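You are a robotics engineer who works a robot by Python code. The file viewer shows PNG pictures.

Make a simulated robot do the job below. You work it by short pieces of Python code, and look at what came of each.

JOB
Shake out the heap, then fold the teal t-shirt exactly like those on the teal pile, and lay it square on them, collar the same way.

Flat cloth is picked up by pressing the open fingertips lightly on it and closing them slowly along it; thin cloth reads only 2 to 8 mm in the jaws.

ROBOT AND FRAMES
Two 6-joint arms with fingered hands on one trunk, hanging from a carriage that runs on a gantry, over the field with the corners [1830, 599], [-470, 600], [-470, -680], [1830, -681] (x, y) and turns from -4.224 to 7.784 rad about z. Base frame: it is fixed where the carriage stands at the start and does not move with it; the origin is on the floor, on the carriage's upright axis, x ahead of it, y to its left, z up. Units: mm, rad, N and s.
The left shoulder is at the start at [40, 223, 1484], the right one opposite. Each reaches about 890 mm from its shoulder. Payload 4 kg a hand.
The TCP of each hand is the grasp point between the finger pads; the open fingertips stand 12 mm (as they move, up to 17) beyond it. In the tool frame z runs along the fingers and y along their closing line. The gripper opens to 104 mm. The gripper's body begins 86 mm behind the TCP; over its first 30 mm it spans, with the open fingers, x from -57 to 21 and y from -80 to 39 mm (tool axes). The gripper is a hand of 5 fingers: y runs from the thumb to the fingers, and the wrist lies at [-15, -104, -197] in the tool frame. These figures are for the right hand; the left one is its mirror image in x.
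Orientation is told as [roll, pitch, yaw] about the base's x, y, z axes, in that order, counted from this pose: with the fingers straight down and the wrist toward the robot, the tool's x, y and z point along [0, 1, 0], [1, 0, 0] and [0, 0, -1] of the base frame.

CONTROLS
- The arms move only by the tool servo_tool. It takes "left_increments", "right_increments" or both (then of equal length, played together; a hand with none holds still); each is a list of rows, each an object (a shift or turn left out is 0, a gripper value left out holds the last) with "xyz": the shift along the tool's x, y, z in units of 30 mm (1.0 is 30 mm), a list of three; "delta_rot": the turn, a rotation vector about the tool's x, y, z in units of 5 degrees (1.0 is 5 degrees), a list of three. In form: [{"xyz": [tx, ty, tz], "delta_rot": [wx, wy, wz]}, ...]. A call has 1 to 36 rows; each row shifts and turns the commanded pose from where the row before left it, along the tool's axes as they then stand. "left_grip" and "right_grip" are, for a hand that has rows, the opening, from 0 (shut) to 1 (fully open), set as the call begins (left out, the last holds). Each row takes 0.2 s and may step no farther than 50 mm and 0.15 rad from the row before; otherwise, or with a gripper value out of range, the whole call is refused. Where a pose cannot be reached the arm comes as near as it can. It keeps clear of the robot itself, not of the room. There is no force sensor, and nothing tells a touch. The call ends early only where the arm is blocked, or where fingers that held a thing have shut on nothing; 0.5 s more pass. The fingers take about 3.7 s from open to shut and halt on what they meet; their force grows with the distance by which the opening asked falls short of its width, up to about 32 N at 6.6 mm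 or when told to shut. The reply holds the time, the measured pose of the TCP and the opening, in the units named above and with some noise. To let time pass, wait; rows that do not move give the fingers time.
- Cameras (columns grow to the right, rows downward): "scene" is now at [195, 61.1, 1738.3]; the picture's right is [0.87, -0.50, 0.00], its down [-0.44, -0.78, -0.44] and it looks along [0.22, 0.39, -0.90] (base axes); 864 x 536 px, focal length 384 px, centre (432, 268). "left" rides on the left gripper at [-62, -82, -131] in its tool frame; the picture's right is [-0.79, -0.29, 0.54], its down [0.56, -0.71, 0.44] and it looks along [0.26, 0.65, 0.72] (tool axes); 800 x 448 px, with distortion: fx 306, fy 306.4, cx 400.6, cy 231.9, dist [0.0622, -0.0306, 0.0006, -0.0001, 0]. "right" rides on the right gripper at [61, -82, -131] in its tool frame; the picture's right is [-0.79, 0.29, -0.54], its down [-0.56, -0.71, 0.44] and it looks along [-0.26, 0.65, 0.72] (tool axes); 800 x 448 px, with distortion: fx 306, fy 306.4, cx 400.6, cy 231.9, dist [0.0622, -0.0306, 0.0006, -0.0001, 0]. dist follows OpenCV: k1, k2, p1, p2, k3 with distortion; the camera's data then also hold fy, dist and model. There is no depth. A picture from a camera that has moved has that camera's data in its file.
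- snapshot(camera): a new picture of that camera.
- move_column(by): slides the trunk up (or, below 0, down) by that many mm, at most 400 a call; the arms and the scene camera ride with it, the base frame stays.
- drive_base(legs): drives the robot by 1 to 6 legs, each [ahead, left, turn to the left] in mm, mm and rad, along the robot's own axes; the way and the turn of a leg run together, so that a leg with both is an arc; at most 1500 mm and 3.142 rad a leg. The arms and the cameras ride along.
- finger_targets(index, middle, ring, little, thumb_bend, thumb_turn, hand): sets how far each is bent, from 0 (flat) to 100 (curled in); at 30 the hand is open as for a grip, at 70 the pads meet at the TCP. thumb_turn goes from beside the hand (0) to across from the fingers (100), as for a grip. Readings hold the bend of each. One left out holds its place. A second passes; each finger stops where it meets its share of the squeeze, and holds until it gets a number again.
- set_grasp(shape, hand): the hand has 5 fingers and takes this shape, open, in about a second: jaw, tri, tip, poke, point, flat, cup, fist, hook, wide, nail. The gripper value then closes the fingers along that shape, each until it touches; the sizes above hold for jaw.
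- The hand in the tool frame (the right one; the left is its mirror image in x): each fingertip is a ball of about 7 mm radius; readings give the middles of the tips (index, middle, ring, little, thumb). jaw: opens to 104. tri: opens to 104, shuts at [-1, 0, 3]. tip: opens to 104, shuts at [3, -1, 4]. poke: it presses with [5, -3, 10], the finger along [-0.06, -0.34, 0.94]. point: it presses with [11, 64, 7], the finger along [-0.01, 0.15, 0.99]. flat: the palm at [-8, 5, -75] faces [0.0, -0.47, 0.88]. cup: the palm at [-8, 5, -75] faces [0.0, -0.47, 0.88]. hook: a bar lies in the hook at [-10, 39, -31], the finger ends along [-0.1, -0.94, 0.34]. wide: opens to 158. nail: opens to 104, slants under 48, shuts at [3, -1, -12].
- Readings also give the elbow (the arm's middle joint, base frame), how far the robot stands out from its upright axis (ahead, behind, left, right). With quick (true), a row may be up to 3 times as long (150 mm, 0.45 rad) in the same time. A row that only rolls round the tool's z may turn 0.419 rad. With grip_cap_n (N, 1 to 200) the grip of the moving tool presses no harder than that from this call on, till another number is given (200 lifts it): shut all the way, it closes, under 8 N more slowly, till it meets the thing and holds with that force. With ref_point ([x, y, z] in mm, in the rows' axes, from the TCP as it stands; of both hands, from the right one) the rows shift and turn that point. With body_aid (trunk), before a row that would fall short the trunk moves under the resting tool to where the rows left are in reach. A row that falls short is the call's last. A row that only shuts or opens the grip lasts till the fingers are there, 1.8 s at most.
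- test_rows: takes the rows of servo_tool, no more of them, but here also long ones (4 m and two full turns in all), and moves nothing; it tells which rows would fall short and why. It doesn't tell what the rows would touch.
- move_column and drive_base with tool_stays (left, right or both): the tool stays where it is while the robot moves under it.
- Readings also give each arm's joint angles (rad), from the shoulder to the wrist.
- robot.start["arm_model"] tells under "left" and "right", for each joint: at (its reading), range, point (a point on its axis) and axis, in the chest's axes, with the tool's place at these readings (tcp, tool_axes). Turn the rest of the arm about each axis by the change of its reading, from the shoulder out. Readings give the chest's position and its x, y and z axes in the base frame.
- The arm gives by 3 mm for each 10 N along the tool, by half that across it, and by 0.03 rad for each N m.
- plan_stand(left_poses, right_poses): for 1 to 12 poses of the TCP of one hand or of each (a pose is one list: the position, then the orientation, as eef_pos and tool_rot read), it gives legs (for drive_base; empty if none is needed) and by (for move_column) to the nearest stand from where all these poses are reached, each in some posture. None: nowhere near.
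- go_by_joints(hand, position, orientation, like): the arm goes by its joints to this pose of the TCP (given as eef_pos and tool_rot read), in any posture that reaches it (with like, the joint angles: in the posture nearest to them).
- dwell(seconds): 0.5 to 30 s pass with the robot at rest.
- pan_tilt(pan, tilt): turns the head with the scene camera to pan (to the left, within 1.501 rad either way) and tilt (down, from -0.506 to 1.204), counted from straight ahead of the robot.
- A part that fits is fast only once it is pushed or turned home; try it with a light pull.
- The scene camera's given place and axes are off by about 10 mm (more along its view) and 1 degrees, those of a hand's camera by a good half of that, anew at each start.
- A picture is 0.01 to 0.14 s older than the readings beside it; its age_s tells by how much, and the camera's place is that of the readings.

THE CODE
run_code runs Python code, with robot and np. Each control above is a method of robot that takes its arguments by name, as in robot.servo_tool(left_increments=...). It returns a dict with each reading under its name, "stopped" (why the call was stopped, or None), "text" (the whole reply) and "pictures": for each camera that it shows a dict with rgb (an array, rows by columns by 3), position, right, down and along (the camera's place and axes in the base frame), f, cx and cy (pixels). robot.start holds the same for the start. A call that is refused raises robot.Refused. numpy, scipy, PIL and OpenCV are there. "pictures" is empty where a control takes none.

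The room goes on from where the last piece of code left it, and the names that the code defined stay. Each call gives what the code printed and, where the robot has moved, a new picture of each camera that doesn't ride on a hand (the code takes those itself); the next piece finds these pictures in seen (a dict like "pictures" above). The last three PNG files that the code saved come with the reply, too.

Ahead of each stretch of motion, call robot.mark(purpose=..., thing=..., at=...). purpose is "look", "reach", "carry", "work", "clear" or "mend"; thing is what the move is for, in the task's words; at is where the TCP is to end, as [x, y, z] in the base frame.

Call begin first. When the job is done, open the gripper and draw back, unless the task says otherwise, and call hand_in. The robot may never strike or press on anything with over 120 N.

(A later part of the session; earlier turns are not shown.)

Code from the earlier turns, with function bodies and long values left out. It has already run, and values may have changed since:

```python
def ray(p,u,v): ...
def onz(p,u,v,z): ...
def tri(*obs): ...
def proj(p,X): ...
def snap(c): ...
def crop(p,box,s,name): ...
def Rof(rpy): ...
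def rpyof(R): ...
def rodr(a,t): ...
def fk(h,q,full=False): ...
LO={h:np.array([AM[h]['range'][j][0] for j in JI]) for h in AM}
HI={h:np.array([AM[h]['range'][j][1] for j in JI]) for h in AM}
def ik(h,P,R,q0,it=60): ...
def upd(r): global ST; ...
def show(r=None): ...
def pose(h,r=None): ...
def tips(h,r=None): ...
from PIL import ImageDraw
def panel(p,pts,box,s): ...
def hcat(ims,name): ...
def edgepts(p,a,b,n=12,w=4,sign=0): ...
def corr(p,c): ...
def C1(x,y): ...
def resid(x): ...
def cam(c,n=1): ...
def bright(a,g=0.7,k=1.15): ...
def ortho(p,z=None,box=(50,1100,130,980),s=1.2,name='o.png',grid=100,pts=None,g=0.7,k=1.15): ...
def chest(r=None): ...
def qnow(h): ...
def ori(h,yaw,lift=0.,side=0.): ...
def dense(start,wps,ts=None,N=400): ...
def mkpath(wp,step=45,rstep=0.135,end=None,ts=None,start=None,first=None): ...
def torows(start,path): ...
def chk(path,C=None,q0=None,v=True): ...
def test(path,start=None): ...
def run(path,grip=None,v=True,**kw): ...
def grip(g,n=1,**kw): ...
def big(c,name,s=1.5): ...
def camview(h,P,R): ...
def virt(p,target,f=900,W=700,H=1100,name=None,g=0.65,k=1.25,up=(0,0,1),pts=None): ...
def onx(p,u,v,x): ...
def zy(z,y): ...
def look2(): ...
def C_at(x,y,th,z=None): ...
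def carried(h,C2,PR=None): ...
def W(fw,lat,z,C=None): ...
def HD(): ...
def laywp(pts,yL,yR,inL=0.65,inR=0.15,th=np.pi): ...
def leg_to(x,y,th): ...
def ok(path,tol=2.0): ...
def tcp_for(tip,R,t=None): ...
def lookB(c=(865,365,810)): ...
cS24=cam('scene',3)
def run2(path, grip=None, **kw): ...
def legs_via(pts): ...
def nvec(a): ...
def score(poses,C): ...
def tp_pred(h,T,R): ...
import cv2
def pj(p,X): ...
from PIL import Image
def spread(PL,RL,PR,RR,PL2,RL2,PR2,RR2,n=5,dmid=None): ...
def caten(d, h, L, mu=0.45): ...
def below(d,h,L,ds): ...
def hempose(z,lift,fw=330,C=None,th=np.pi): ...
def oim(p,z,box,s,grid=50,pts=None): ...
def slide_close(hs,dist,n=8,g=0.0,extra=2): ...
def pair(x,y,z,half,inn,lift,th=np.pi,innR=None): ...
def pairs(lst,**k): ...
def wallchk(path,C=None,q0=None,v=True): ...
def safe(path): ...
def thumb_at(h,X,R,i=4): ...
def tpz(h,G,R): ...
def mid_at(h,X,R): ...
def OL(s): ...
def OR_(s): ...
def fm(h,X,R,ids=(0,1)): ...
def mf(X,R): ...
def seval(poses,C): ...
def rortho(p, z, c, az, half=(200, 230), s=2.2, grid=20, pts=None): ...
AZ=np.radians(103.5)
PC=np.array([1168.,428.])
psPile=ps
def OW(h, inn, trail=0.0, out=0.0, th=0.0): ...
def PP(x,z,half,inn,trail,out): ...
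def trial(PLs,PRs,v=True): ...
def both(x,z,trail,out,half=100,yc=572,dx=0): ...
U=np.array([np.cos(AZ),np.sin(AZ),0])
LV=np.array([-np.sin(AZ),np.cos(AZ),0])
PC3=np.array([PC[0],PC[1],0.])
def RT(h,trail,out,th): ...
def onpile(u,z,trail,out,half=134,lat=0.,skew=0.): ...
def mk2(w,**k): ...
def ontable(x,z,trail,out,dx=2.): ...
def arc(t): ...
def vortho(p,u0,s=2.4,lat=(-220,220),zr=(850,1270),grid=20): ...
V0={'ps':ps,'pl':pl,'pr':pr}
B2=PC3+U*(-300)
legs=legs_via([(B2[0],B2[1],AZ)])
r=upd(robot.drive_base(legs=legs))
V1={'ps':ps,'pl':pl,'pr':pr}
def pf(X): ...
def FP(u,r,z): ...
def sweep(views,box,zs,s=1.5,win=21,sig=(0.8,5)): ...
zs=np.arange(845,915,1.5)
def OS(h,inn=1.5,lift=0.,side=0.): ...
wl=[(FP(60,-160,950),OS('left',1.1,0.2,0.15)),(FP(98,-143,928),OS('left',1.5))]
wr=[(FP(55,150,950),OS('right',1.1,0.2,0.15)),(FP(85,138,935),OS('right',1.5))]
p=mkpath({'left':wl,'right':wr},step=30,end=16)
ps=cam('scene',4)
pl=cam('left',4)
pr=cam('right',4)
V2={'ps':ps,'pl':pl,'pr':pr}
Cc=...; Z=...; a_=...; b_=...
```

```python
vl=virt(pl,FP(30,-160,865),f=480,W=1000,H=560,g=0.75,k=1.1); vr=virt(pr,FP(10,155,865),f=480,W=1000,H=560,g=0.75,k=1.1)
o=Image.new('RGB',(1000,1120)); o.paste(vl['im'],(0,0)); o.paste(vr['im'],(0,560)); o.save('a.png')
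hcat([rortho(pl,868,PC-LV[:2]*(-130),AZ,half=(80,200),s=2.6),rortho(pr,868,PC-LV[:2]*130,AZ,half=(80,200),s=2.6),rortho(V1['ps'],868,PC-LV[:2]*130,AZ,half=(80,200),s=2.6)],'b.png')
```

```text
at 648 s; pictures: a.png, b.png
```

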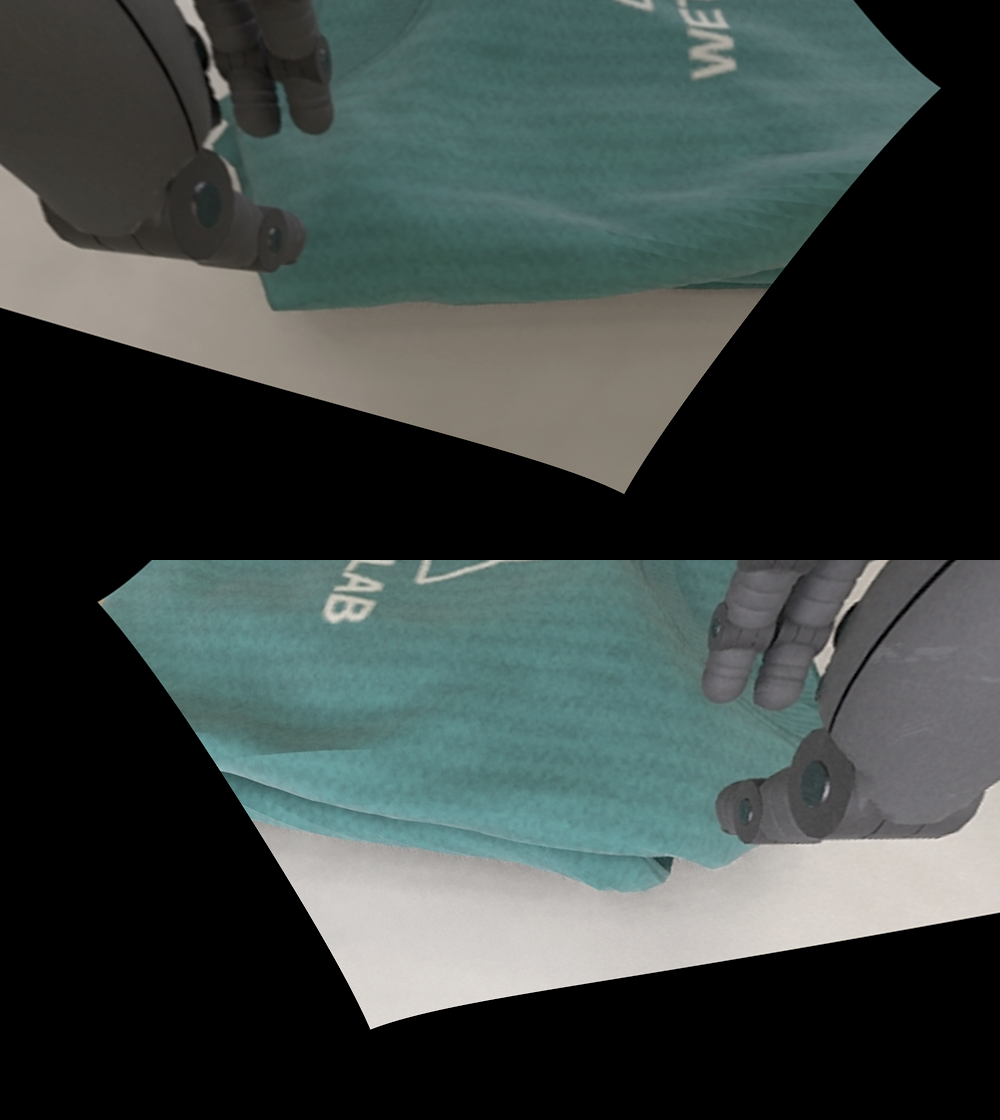

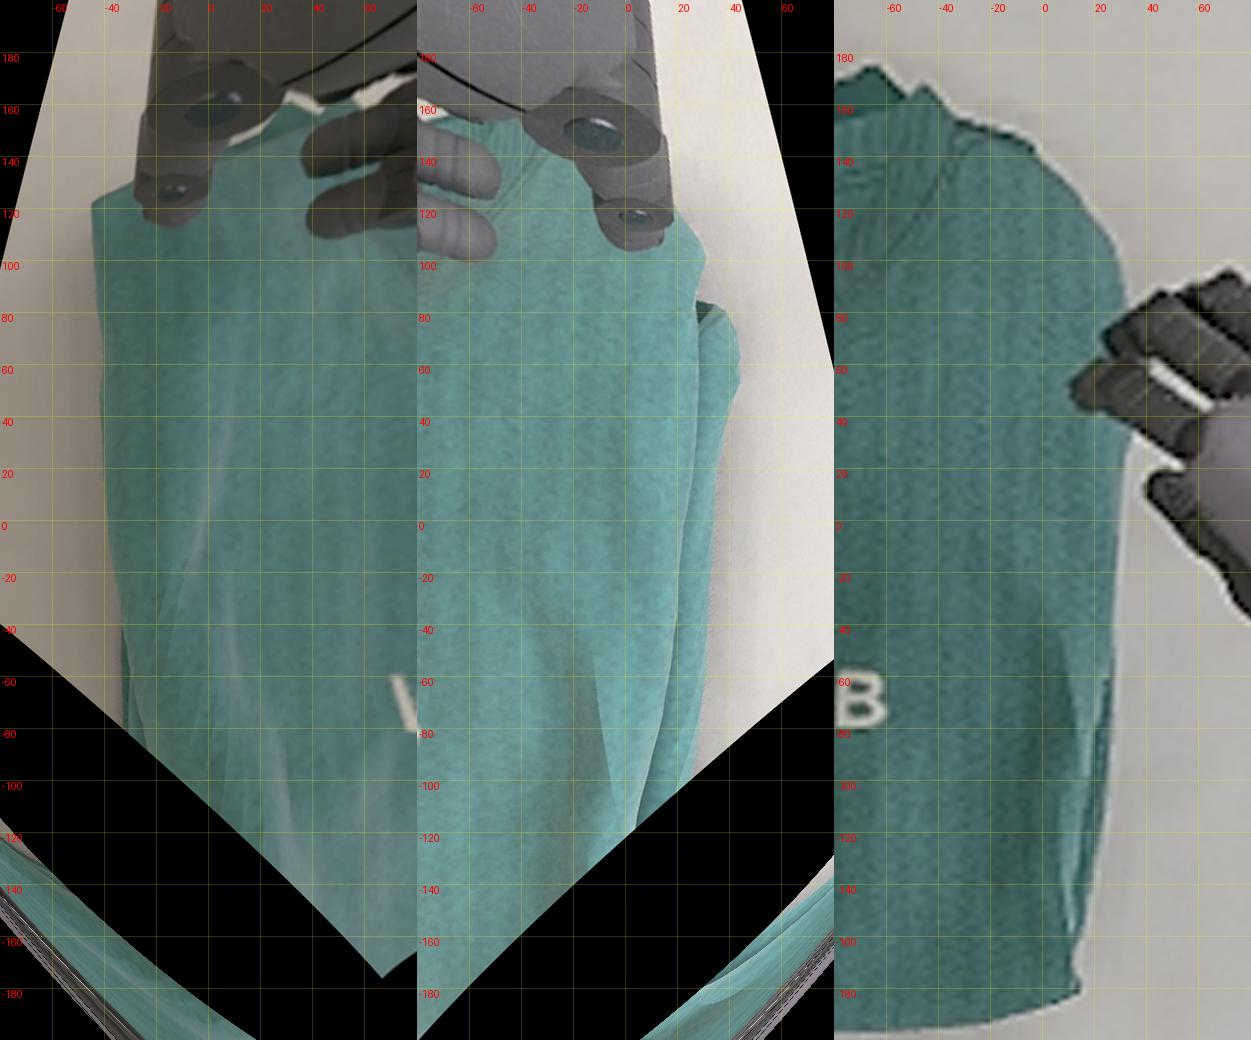

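```python
def RP(h,inn,pitch=0.,out=0.): return OW(h,inn,pitch,out,AZ)
def sh(u,z,pitch,out,half=124,c=-3,inn=1.25,du=0): return (FP(u+du,c-half,z),RP('left',inn,pitch,out)),(FP(u-du,c+half,z),RP('right',inn,pitch,out))
res=[]
for bu in [-380,-410,-440,-470]:
  for cz in [1400,1445,1491]:
    for pk in [0.0,0.35,0.7]:
        Bq=PC3+U*bu; C=C_at(Bq[0],Bq[1],AZ,cz)
        w=[sh(125,868,0.1,0),sh(30,970,pk*0.5,0.15),sh(-80,1075,pk,0.25),sh(-180,1150,pk,0.3)]
        m,ey,wy,qs=seval({'left':[a for a,b in w]},C); res.append((round(m,3),bu,cz,pk,qs['left']))
res.sort(key=lambda t:-t[0])
for r_ in res[:6]: print(r_)
```

```text
(-0.045, -410, 1445, 0.35, [[0.35, -0.09, 1.2, 0.55, -1.27, -1.35], [0.02, -0.04, 1.92, 0.72, -1.53, -1.19], [-0.34, 0.11, 2.51, 0.91, -1.48, -1.07], [-1.15, 2.04, 2.51, -1.33, -0.53, 1.93]])
(-0.217, -470, 1491, 0.0, [[0.74, -0.06, 0.41, 0.7, -0.93, -1.61], [0.28, -0.02, 1.46, 0.73, -1.5, -1.19], [-0.01, 0.06, 2.13, 0.92, -1.71, -0.88], [-0.26, 0.27, 2.51, 1.11, -1.64, -0.6]])
(-0.311, -440, 1400, 0.7, [[0.43, -0.09, 1.22, 0.53, -1.35, -1.29], [0.04, -0.04, 2.01, 0.72, -1.48, -1.24], [-0.39, 0.13, 2.51, 0.93, -1.24, -1.3], [-1.11, 1.87, 2.51, -1.4, -0.58, 1.63]])
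(-0.537, -440, 1491, 0.0, [[0.56, -0.07, 0.73, 0.64, -1.05, -1.51], [0.19, -0.03, 1.59, 0.73, -1.53, -1.17], [-0.1, 0.07, 2.22, 0.93, -1.7, -0.87], [-0.38, 0.32, 2.51, 1.11, -1.57, -0.6]])
(-0.575, -470, 1445, 0.0, [[0.61, -0.07, 0.8, 0.6, -1.14, -1.43], [0.28, -0.03, 1.6, 0.73, -1.61, -1.09], [0.03, 0.08, 2.23, 0.96, -1.79, -0.75], [-0.19, 0.38, 2.51, 1.2, -1.63, -0.42]])
(-0.659, -470, 1491, 0.35, [[0.74, -0.06, 0.41, 0.7, -0.93, -1.61], [0.18, -0.02, 1.57, 0.75, -1.39, -1.3], [-0.19, 0.07, 2.25, 0.91, -1.43, -1.18], [-0.48, 0.28, 2.51, 1.01, -1.34, -0.96]])
at 648 s; pictures: none, as the robot has not moved
```

```python
show()
p=cam('scene',4)
rortho(p,870,PC,AZ).save('a.png')
from PIL import Image
Image.fromarray(p['rgb']).save('b.png')
```

```text
time_s 647.5; left_eef_pos [1005.7, 489.7, 928.1]; left_tool_rot [-0.004, 0.002, 0.305]; left_finger_gap 27.6; right_eef_pos [1282.7, 542.8, 935.0]; right_tool_rot [-0.002, 0.003, -2.981]; right_finger_gap 27.9; robot x, y, heading [1238.9, 132.2, 1.808]; chest position [1239.8, 129.4, 1491.3]; trunk travel left (down, up) [-664.0, 136.0]; 
at 648 s; pictures: a.png, b.png
```

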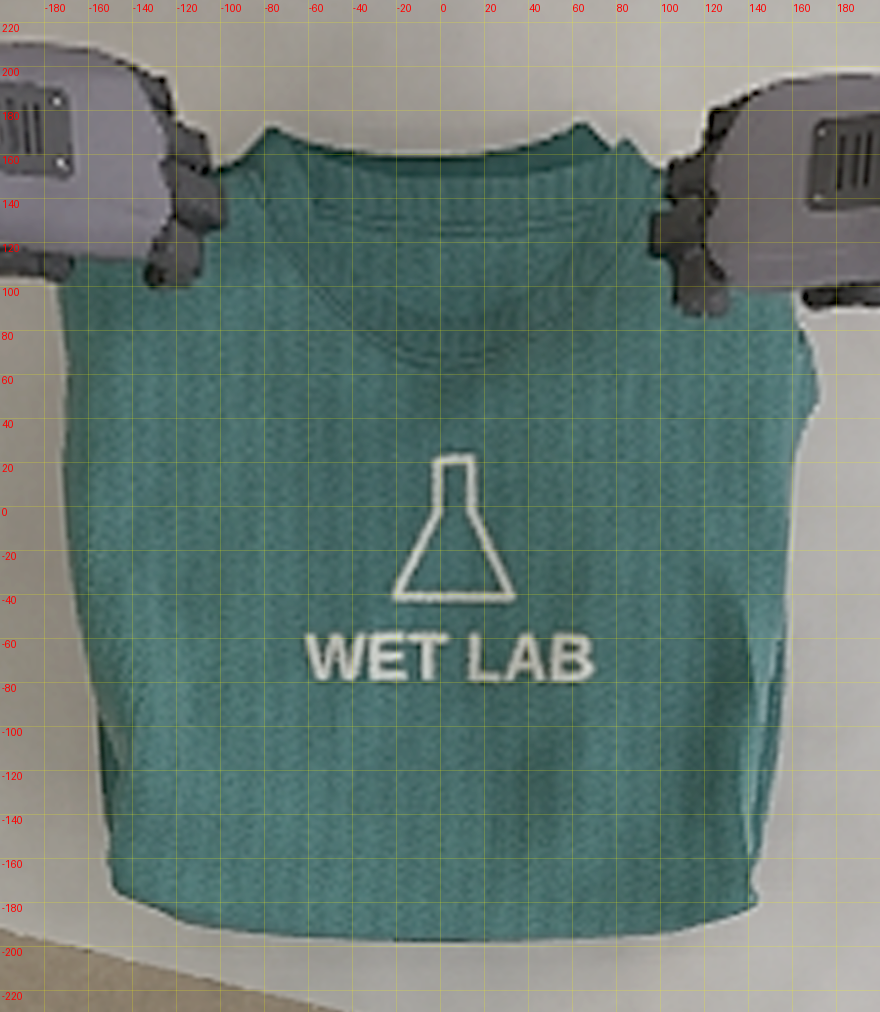

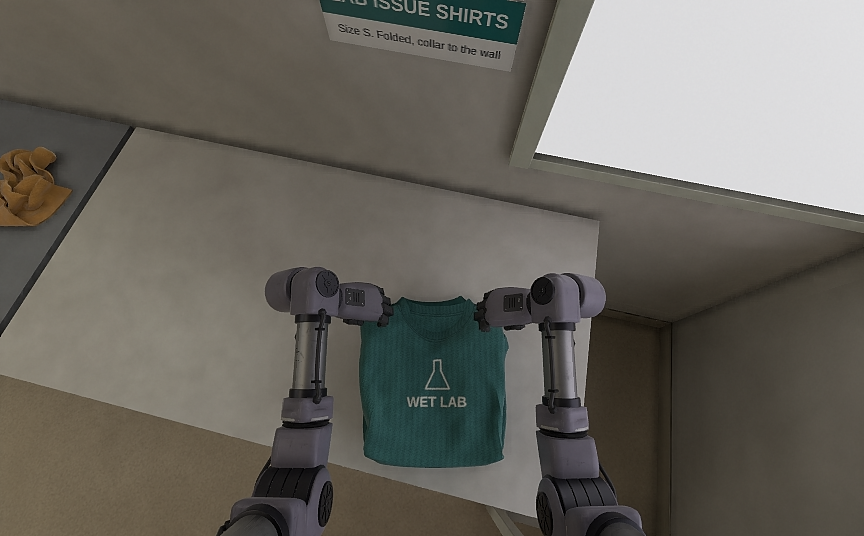

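```python
pl=cam('left',4);pr=cam('right',4)
Image.fromarray(bright(pl['rgb'],0.65,1.25)).resize((1400,784),Image.LANCZOS).save('a.png')
Image.fromarray(bright(pr['rgb'],0.65,1.25)).resize((1400,784),Image.LANCZOS).save('b.png')
print(pf(pl['position']),pf(pr['position']))
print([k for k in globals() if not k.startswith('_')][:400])
```

```text
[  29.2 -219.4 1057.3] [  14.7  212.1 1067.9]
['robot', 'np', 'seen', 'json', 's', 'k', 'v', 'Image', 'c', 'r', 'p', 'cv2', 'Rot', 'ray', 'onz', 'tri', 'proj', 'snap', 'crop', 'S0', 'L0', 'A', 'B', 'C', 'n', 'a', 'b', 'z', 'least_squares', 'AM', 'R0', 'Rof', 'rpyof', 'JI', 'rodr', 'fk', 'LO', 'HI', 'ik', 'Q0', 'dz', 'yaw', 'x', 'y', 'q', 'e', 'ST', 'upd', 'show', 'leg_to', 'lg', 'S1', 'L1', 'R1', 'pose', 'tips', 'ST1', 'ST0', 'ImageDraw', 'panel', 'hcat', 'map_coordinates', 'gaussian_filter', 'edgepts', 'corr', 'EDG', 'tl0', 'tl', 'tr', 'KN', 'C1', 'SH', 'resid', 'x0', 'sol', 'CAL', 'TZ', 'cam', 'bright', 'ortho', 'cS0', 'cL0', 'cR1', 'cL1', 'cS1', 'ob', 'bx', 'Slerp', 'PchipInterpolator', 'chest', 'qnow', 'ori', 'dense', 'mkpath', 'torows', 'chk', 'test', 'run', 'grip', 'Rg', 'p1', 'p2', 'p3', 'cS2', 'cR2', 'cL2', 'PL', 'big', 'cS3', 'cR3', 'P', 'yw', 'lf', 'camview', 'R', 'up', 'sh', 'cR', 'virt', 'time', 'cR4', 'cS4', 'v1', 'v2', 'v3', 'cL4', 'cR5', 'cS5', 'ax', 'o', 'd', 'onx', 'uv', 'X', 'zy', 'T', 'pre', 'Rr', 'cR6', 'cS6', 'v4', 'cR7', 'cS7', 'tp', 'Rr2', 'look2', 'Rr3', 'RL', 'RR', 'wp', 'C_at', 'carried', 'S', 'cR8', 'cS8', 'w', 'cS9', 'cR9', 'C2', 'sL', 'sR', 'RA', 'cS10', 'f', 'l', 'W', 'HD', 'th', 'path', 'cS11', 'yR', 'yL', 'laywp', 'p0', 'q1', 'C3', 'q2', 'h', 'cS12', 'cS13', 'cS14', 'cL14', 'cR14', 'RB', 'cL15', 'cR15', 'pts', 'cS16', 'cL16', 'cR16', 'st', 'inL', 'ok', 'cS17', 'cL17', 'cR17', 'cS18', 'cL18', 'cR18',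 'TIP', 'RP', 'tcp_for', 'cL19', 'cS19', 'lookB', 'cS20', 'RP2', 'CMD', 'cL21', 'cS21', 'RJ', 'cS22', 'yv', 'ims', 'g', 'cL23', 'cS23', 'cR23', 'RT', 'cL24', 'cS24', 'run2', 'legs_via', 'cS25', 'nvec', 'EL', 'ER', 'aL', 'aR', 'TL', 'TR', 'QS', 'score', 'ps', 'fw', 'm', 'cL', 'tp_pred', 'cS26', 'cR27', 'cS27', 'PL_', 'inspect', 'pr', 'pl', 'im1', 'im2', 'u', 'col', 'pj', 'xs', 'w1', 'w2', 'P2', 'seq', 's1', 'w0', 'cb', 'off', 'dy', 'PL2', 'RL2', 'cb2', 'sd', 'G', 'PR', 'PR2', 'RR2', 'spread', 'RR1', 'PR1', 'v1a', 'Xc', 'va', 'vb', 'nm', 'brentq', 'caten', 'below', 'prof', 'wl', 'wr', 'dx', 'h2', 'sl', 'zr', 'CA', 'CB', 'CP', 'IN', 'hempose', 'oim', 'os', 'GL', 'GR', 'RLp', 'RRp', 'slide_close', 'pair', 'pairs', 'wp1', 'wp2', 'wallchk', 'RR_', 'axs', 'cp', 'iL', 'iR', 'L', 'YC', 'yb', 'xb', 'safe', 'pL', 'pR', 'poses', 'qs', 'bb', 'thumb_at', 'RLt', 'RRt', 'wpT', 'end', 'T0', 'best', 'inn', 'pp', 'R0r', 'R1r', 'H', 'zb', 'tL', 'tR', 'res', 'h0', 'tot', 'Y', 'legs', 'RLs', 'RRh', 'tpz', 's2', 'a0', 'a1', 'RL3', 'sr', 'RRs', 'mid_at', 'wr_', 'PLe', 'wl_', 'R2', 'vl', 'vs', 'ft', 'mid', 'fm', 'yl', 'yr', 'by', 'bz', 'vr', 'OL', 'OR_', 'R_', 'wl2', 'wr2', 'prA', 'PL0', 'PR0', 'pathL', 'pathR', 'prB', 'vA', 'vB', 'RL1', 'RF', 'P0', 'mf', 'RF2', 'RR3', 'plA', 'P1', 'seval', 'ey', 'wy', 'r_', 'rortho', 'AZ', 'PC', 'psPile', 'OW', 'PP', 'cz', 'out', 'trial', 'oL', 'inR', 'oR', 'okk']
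at 648 s; pictures: a.png, b.png
```

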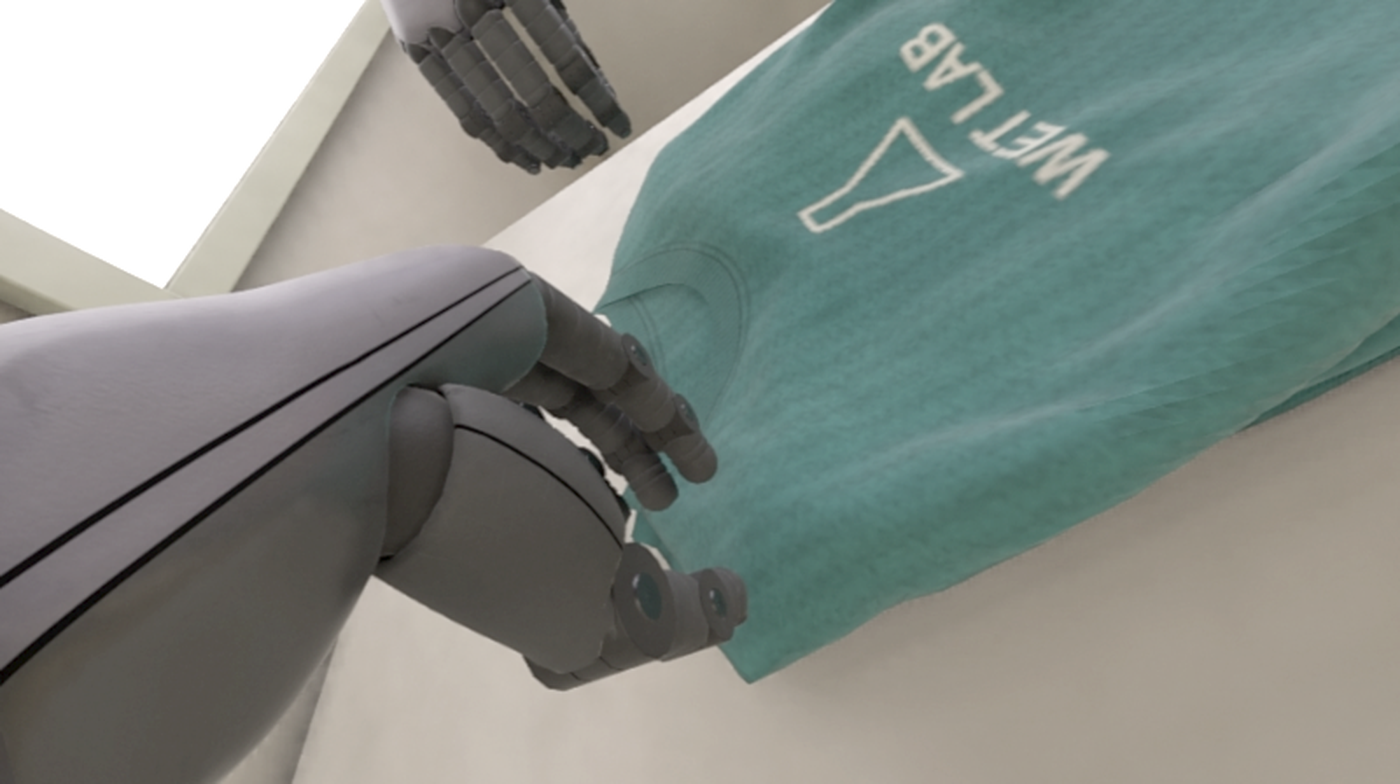

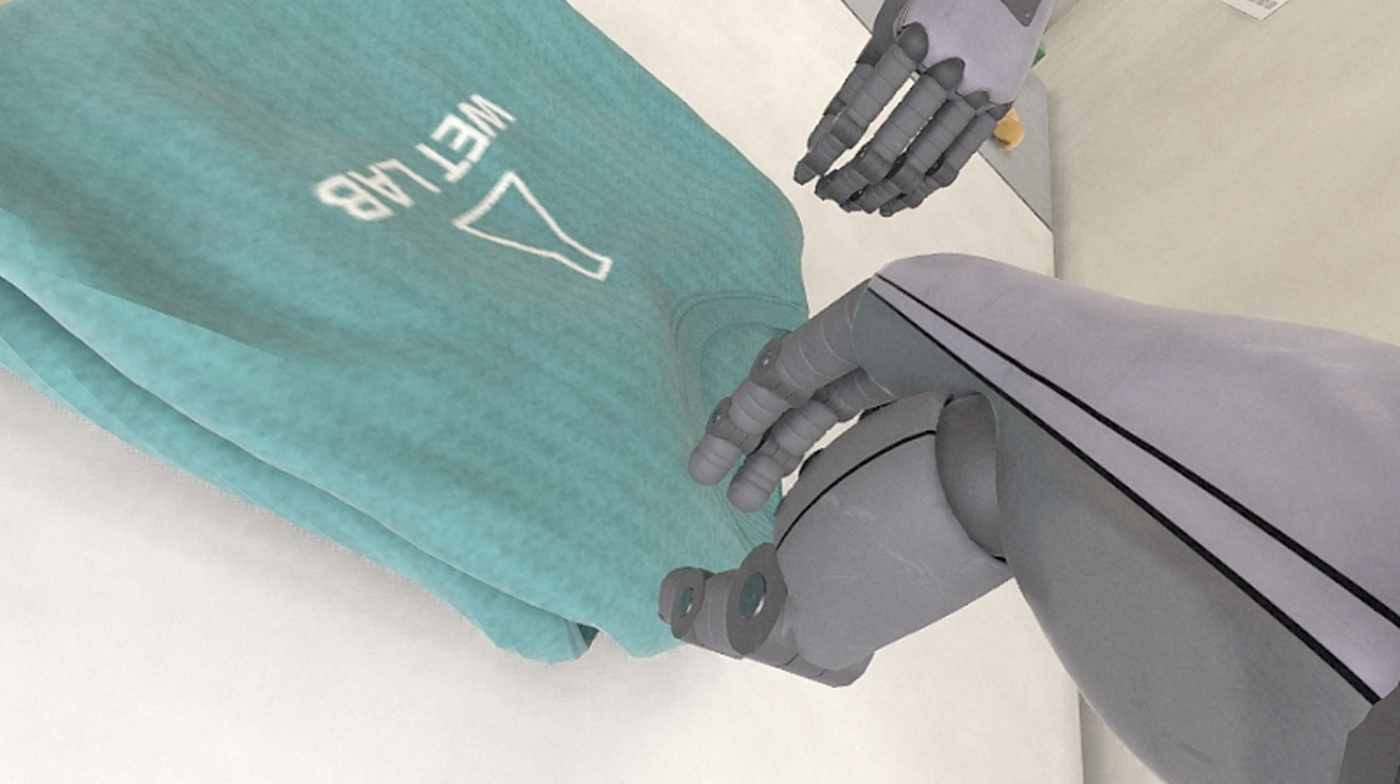

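```python
pics={k:v for k,v in globals().items() if isinstance(v,dict) and 'rgb' in v and 'position' in v}
print([(k,v['rgb'].shape[:2]) for k,v in pics.items()])
sc=[k for k,v in pics.items() if v['rgb'].shape[:2]==(536,864)]
print(len(sc))
def sheet(keys,name,w=432,h=268,cols=4):
    rows=(len(keys)+cols-1)//cols; I=Image.new('RGB',(w*cols,h*rows))
    for i,k in enumerate(keys):
        im=Image.fromarray(bright(pics[k]['rgb'],0.7,1.1)).resize((w,h)); ImageDraw.Draw(im).text((3,3),k,fill='red'); I.paste(im,(i%cols*w,i//cols*h))
    I.save(name)
sheet(sc[-20:],'a.png')
print([ (k,type(globals()[k])) for k in ['V0','V1','V2']])
```

```text
[('p', (536, 864)), ('S0', (536, 864)), ('L0', (448, 800)), ('S1', (536, 864)), ('L1', (448, 800)), ('cS0', (536, 864)), ('cL0', (448, 800)), ('cR1', (448, 800)), ('cL1', (448, 800)), ('cS1', (536, 864)), ('cS2', (536, 864)), ('cR2', (448, 800)), ('cL2', (448, 800)), ('cS3', (536, 864)), ('cR3', (448, 800)), ('cR4', (448, 800)), ('cS4', (536, 864)), ('v1', (900, 800)), ('v2', (700, 800)), ('v3', (700, 700)), ('cL4', (448, 800)), ('cR5', (448, 800)), ('cS5', (536, 864)), ('cR6', (448, 800)), ('cS6', (536, 864)), ('cR7', (448, 800)), ('cS7', (536, 864)), ('cR8', (448, 800)), ('cS8', (536, 864)), ('cS9', (536, 864)), ('cR9', (448, 800)), ('cS10', (536, 864)), ('cS11', (536, 864)), ('p0', (448, 800)), ('cS12', (536, 864)), ('cS13', (536, 864)), ('cS14', (536, 864)), ('cL14', (448, 800)), ('cR14', (448, 800)), ('cL15', (448, 800)), ('cR15', (448, 800)), ('cS16', (536, 864)), ('cL16', (448, 800)), ('cR16', (448, 800)), ('cS17', (536, 864)), ('cL17', (448, 800)), ('cR17', (448, 800)), ('cS18', (536, 864)), ('cL18', (448, 800)), ('cR18', (448, 800)), ('cL19', (448, 800)), ('cS19', (536, 864)), ('cS20', (536, 864)), ('cL21', (448, 800)), ('cS21',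 (536, 864)), ('cS22', (536, 864)), ('cL23', (448, 800)), ('cS23', (536, 864)), ('cR23', (448, 800)), ('cL24', (448, 800)), ('cS24', (536, 864)), ('cS25', (536, 864)), ('ps', (536, 864)), ('cL', (448, 800)), ('cS26', (536, 864)), ('cR27', (448, 800)), ('cS27', (536, 864)), ('pr', (448, 800)), ('pl', (448, 800)), ('w1', (900, 750)), ('s1', (448, 800)), ('w0', (900, 500)), ('v1a', (1100, 700)), ('va', (900, 700)), ('vb', (900, 700)), ('bb', (700, 1000)), ('s2', (750, 1100)), ('a0', (700, 700)), ('a1', (700, 900)), ('vl', (560, 1000)), ('vs', (700, 800)), ('vr', (560, 1000)), ('prA', (448, 800)), ('prB', (448, 800)), ('vA', (700, 600)), ('vB', (700, 600)), ('plA', (448, 800)), ('psPile', (536, 864)), ('psA', (536, 864))]
33
[('V0', <class 'dict'>), ('V1', <class 'dict'>), ('V2', <class 'dict'>)]
at 648 s; pictures: a.png
```

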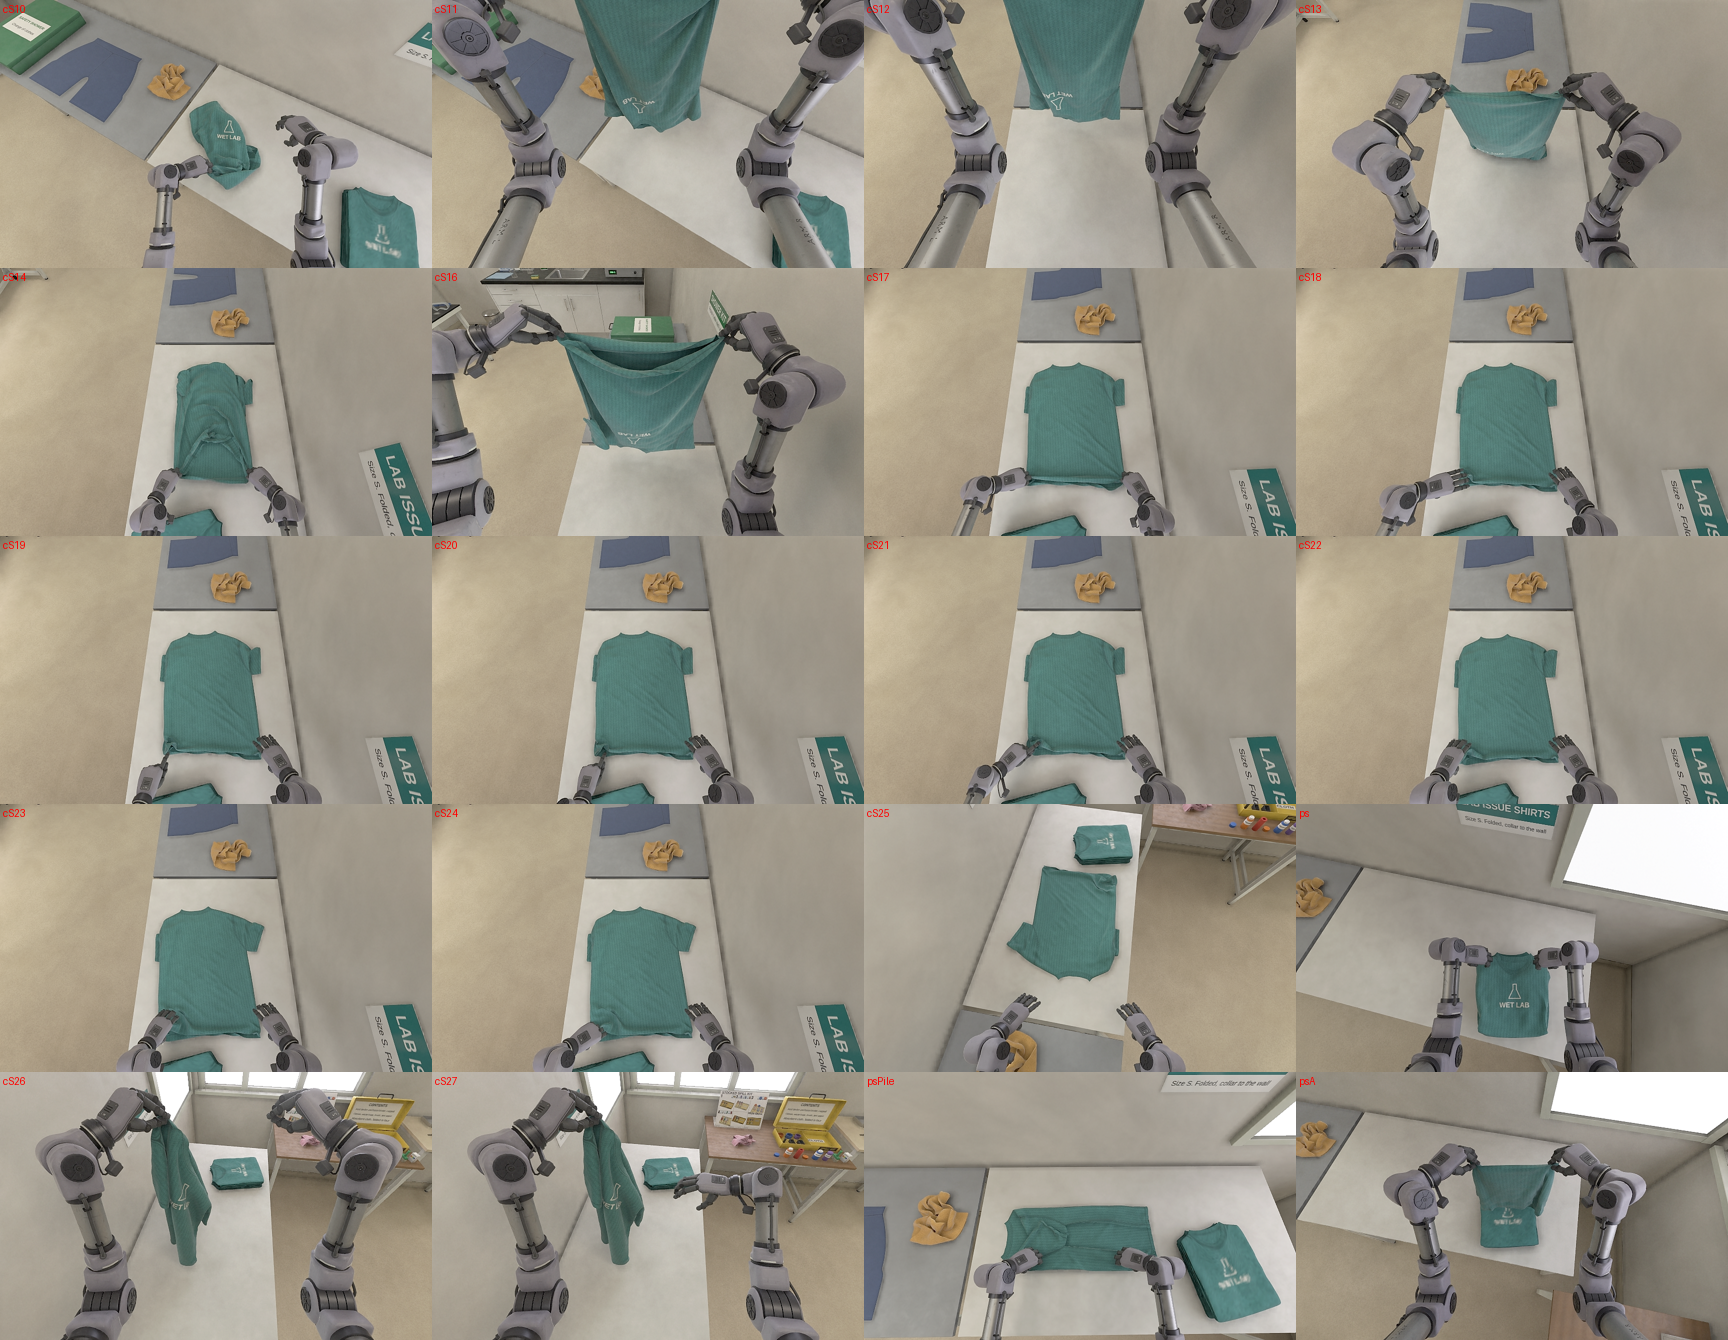

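```python
a=rortho(psPile,853,PC,AZ,s=1.8); b=rortho(cam('scene',4),870,PC,AZ,s=1.8)
hcat([a,b]).save('a.png') if True else None
rortho(psPile,808,np.array([600,500]),np.pi,half=(260,440),s=1.5).save('b.png')
rortho(cS24,803,np.array([600,550]),np.pi,half=(420,440),s=1.2).save('c.png')
```

```text
Traceback (most recent call last):
  File "code256", line 2, in <module>
    hcat([a,b]).save('a.png') if True else None
    ~~~~^^^^^^^
TypeError: hcat() missing 1 required positional argument: 'name'
at 648 s; pictures: none, as the robot has not moved
```

```python
hcat([a,b],'a.png')
rortho(psPile,808,np.array([600,500]),np.pi,half=(260,440),s=1.5).save('b.png')
rortho(cS24,803,np.array([600,550]),np.pi,half=(420,440),s=1.2).save('c.png')
```

```text
at 648 s; pictures: a.png, b.png, c.png
```

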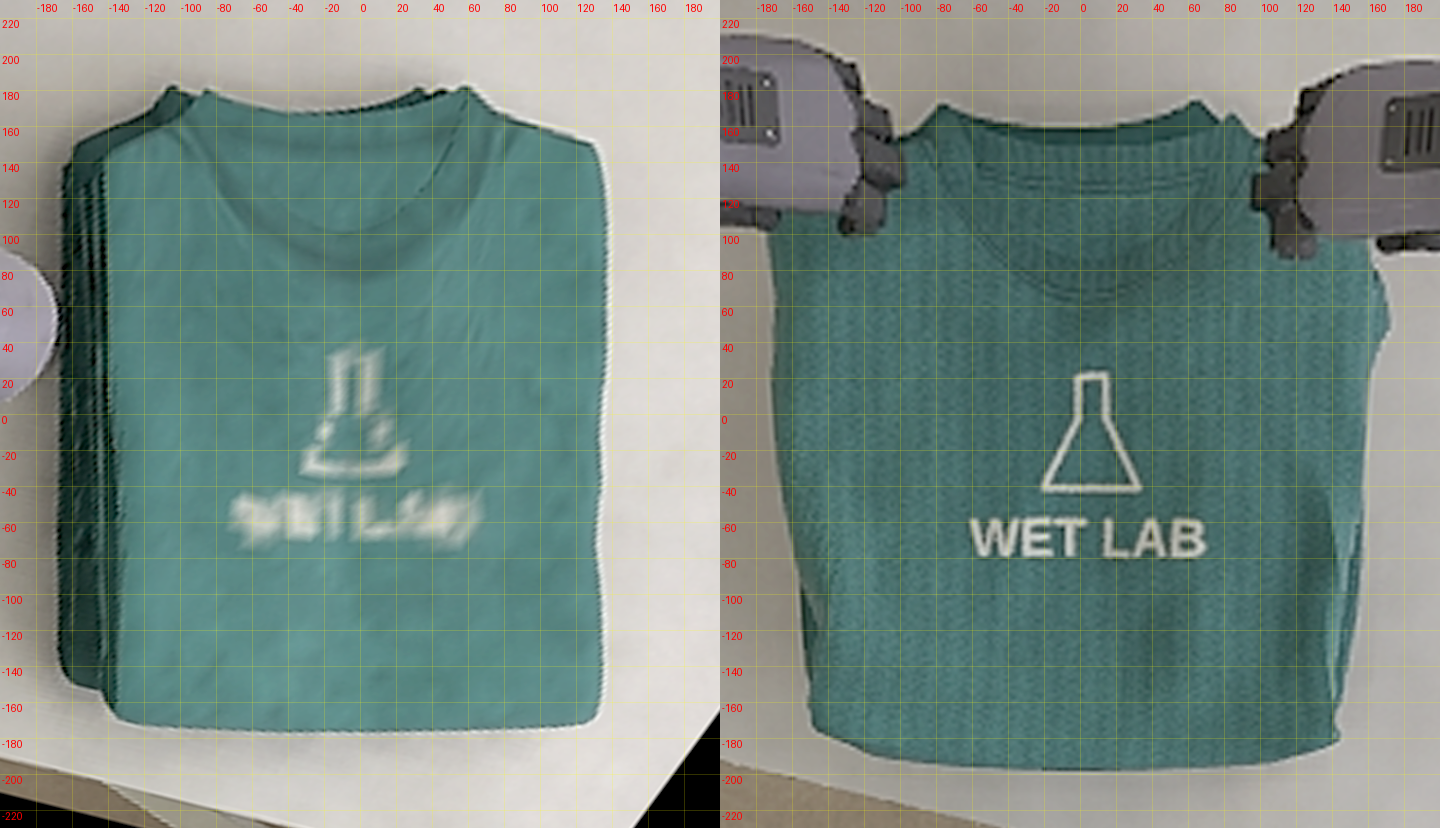

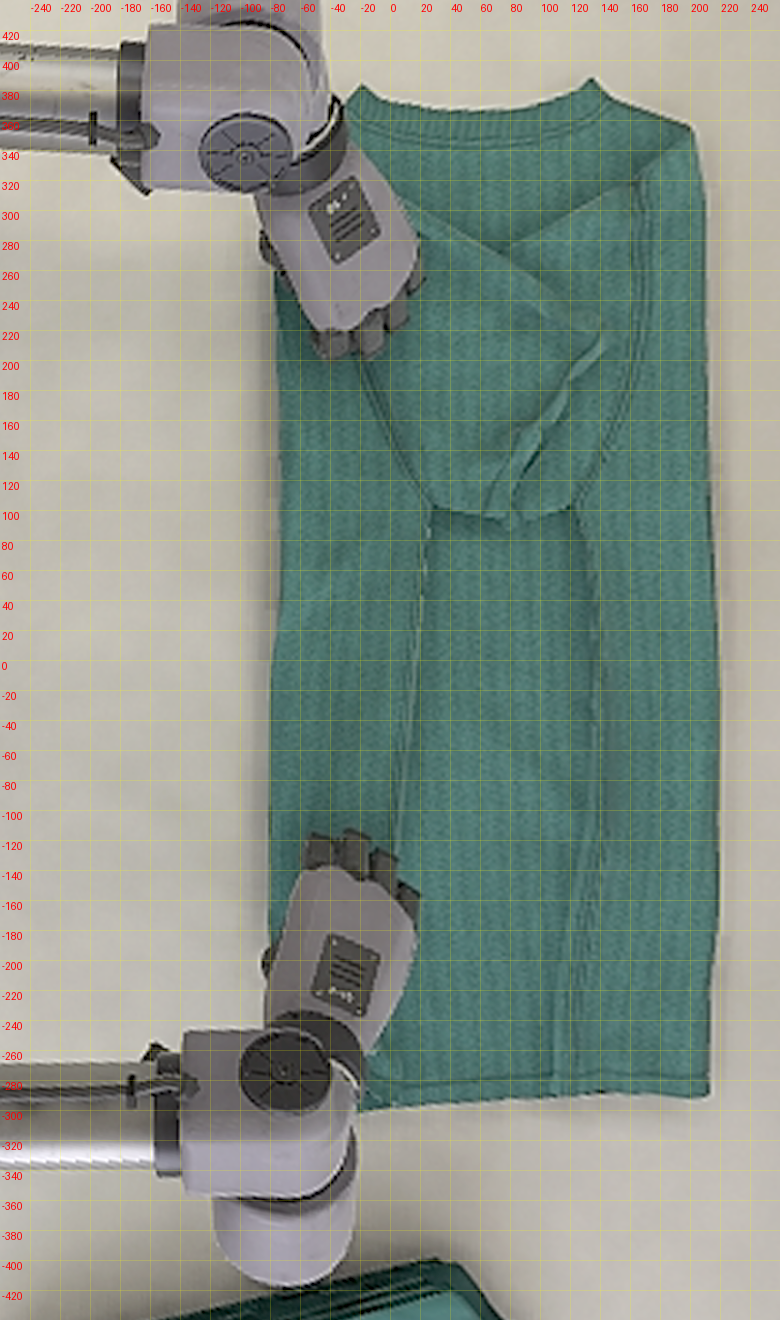

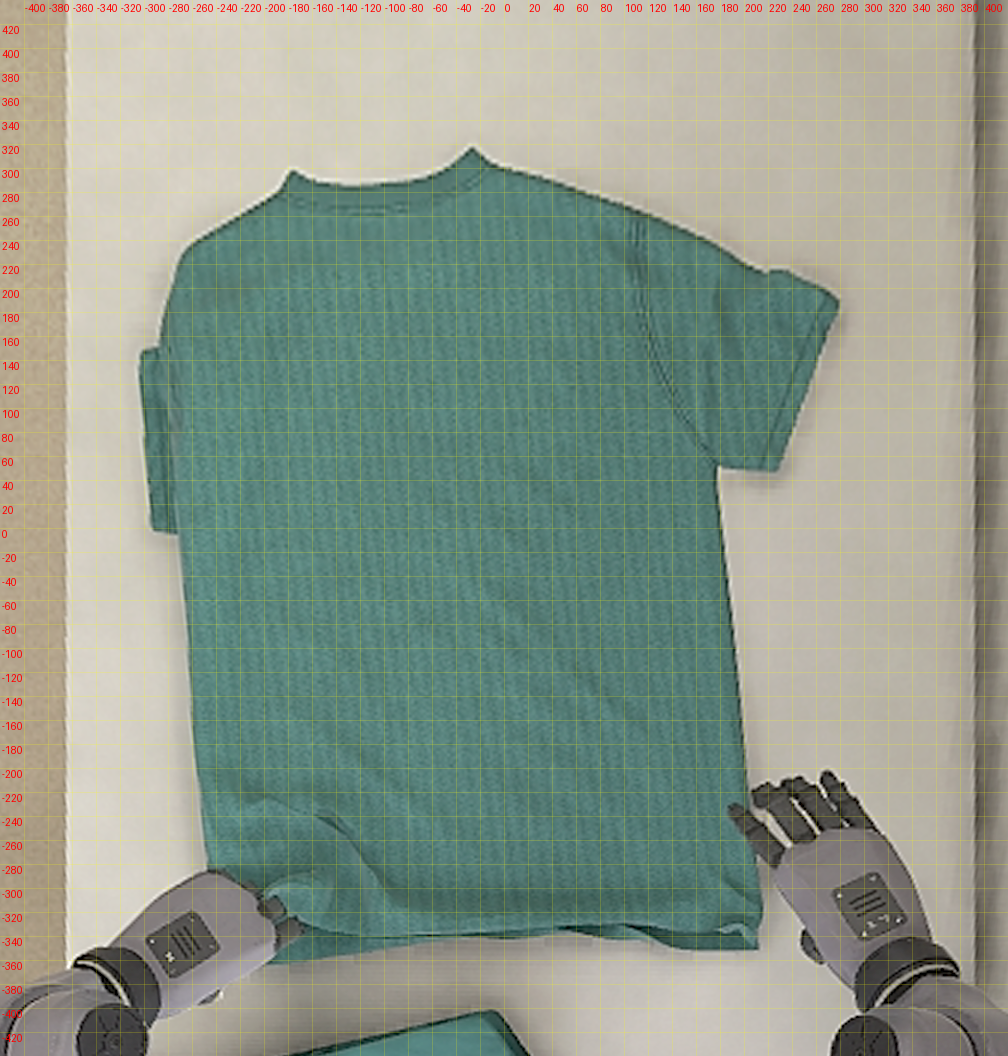

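```python
print(LO,HI, qnow('left'),qnow('right'))
```

```text
{'left': array([-1.152, -0.401,  0.035, -2.862, -2.007, -3.002]), 'right': array([-1.152, -0.401,  0.035, -2.862, -2.007, -3.002])} {'left': array([2.967, 2.566, 2.513, 2.862, 2.007, 3.002]), 'right': array([2.967, 2.566, 2.513, 2.862, 2.007, 3.002])} [ 0.08  -0.068  1.625  0.576 -1.639 -1.435] [ 0.04  -0.093  1.691  0.55  -1.662 -1.426]
at 648 s; pictures: none, as the robot has not moved
```

```python
for nm,V in [('V0',V0),('V1',V1),('V2',V2)]:
    print(nm,list(V.keys())[:10])
    for k,v in V.items():
        if isinstance(v,dict) and 'position' in v: print('  ',k,pf(v['position']))
ims=[]
for V in [V0,V1,V2]:
    for k,v in V.items():
        if isinstance(v,dict) and v['rgb'].shape[0]==536:
            c=FP(110,0,0)[:2]
            ims.append(rortho(v,872,c,AZ,half=(200,90),s=3))
I=Image.new('RGB',(ims[0].width,sum(i.height for i in ims)))
for i,im in enumerate(ims): I.paste(im,(0,i*im.height))
I.save('a.png')
```

```text
V0 ['ps', 'pl', 'pr']
   ps [-329.8    1.1 1762.1]
   pl [-359.1 -190.3 1042.4]
   pr [-361.7  187.5 1045.5]
V1 ['ps', 'pl', 'pr']
   ps [-102.2   -8.4 1762.2]
   pl [-137.4 -198.4 1041.8]
   pr [-127.   178.8 1045.3]
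V2 ['ps', 'pl', 'pr']
   ps [-101.8   -8.5 1762.2]
   pl [  29.2 -219.4 1057.3]
   pr [  14.7  212.1 1067.9]
at 648 s; pictures: a.png
```

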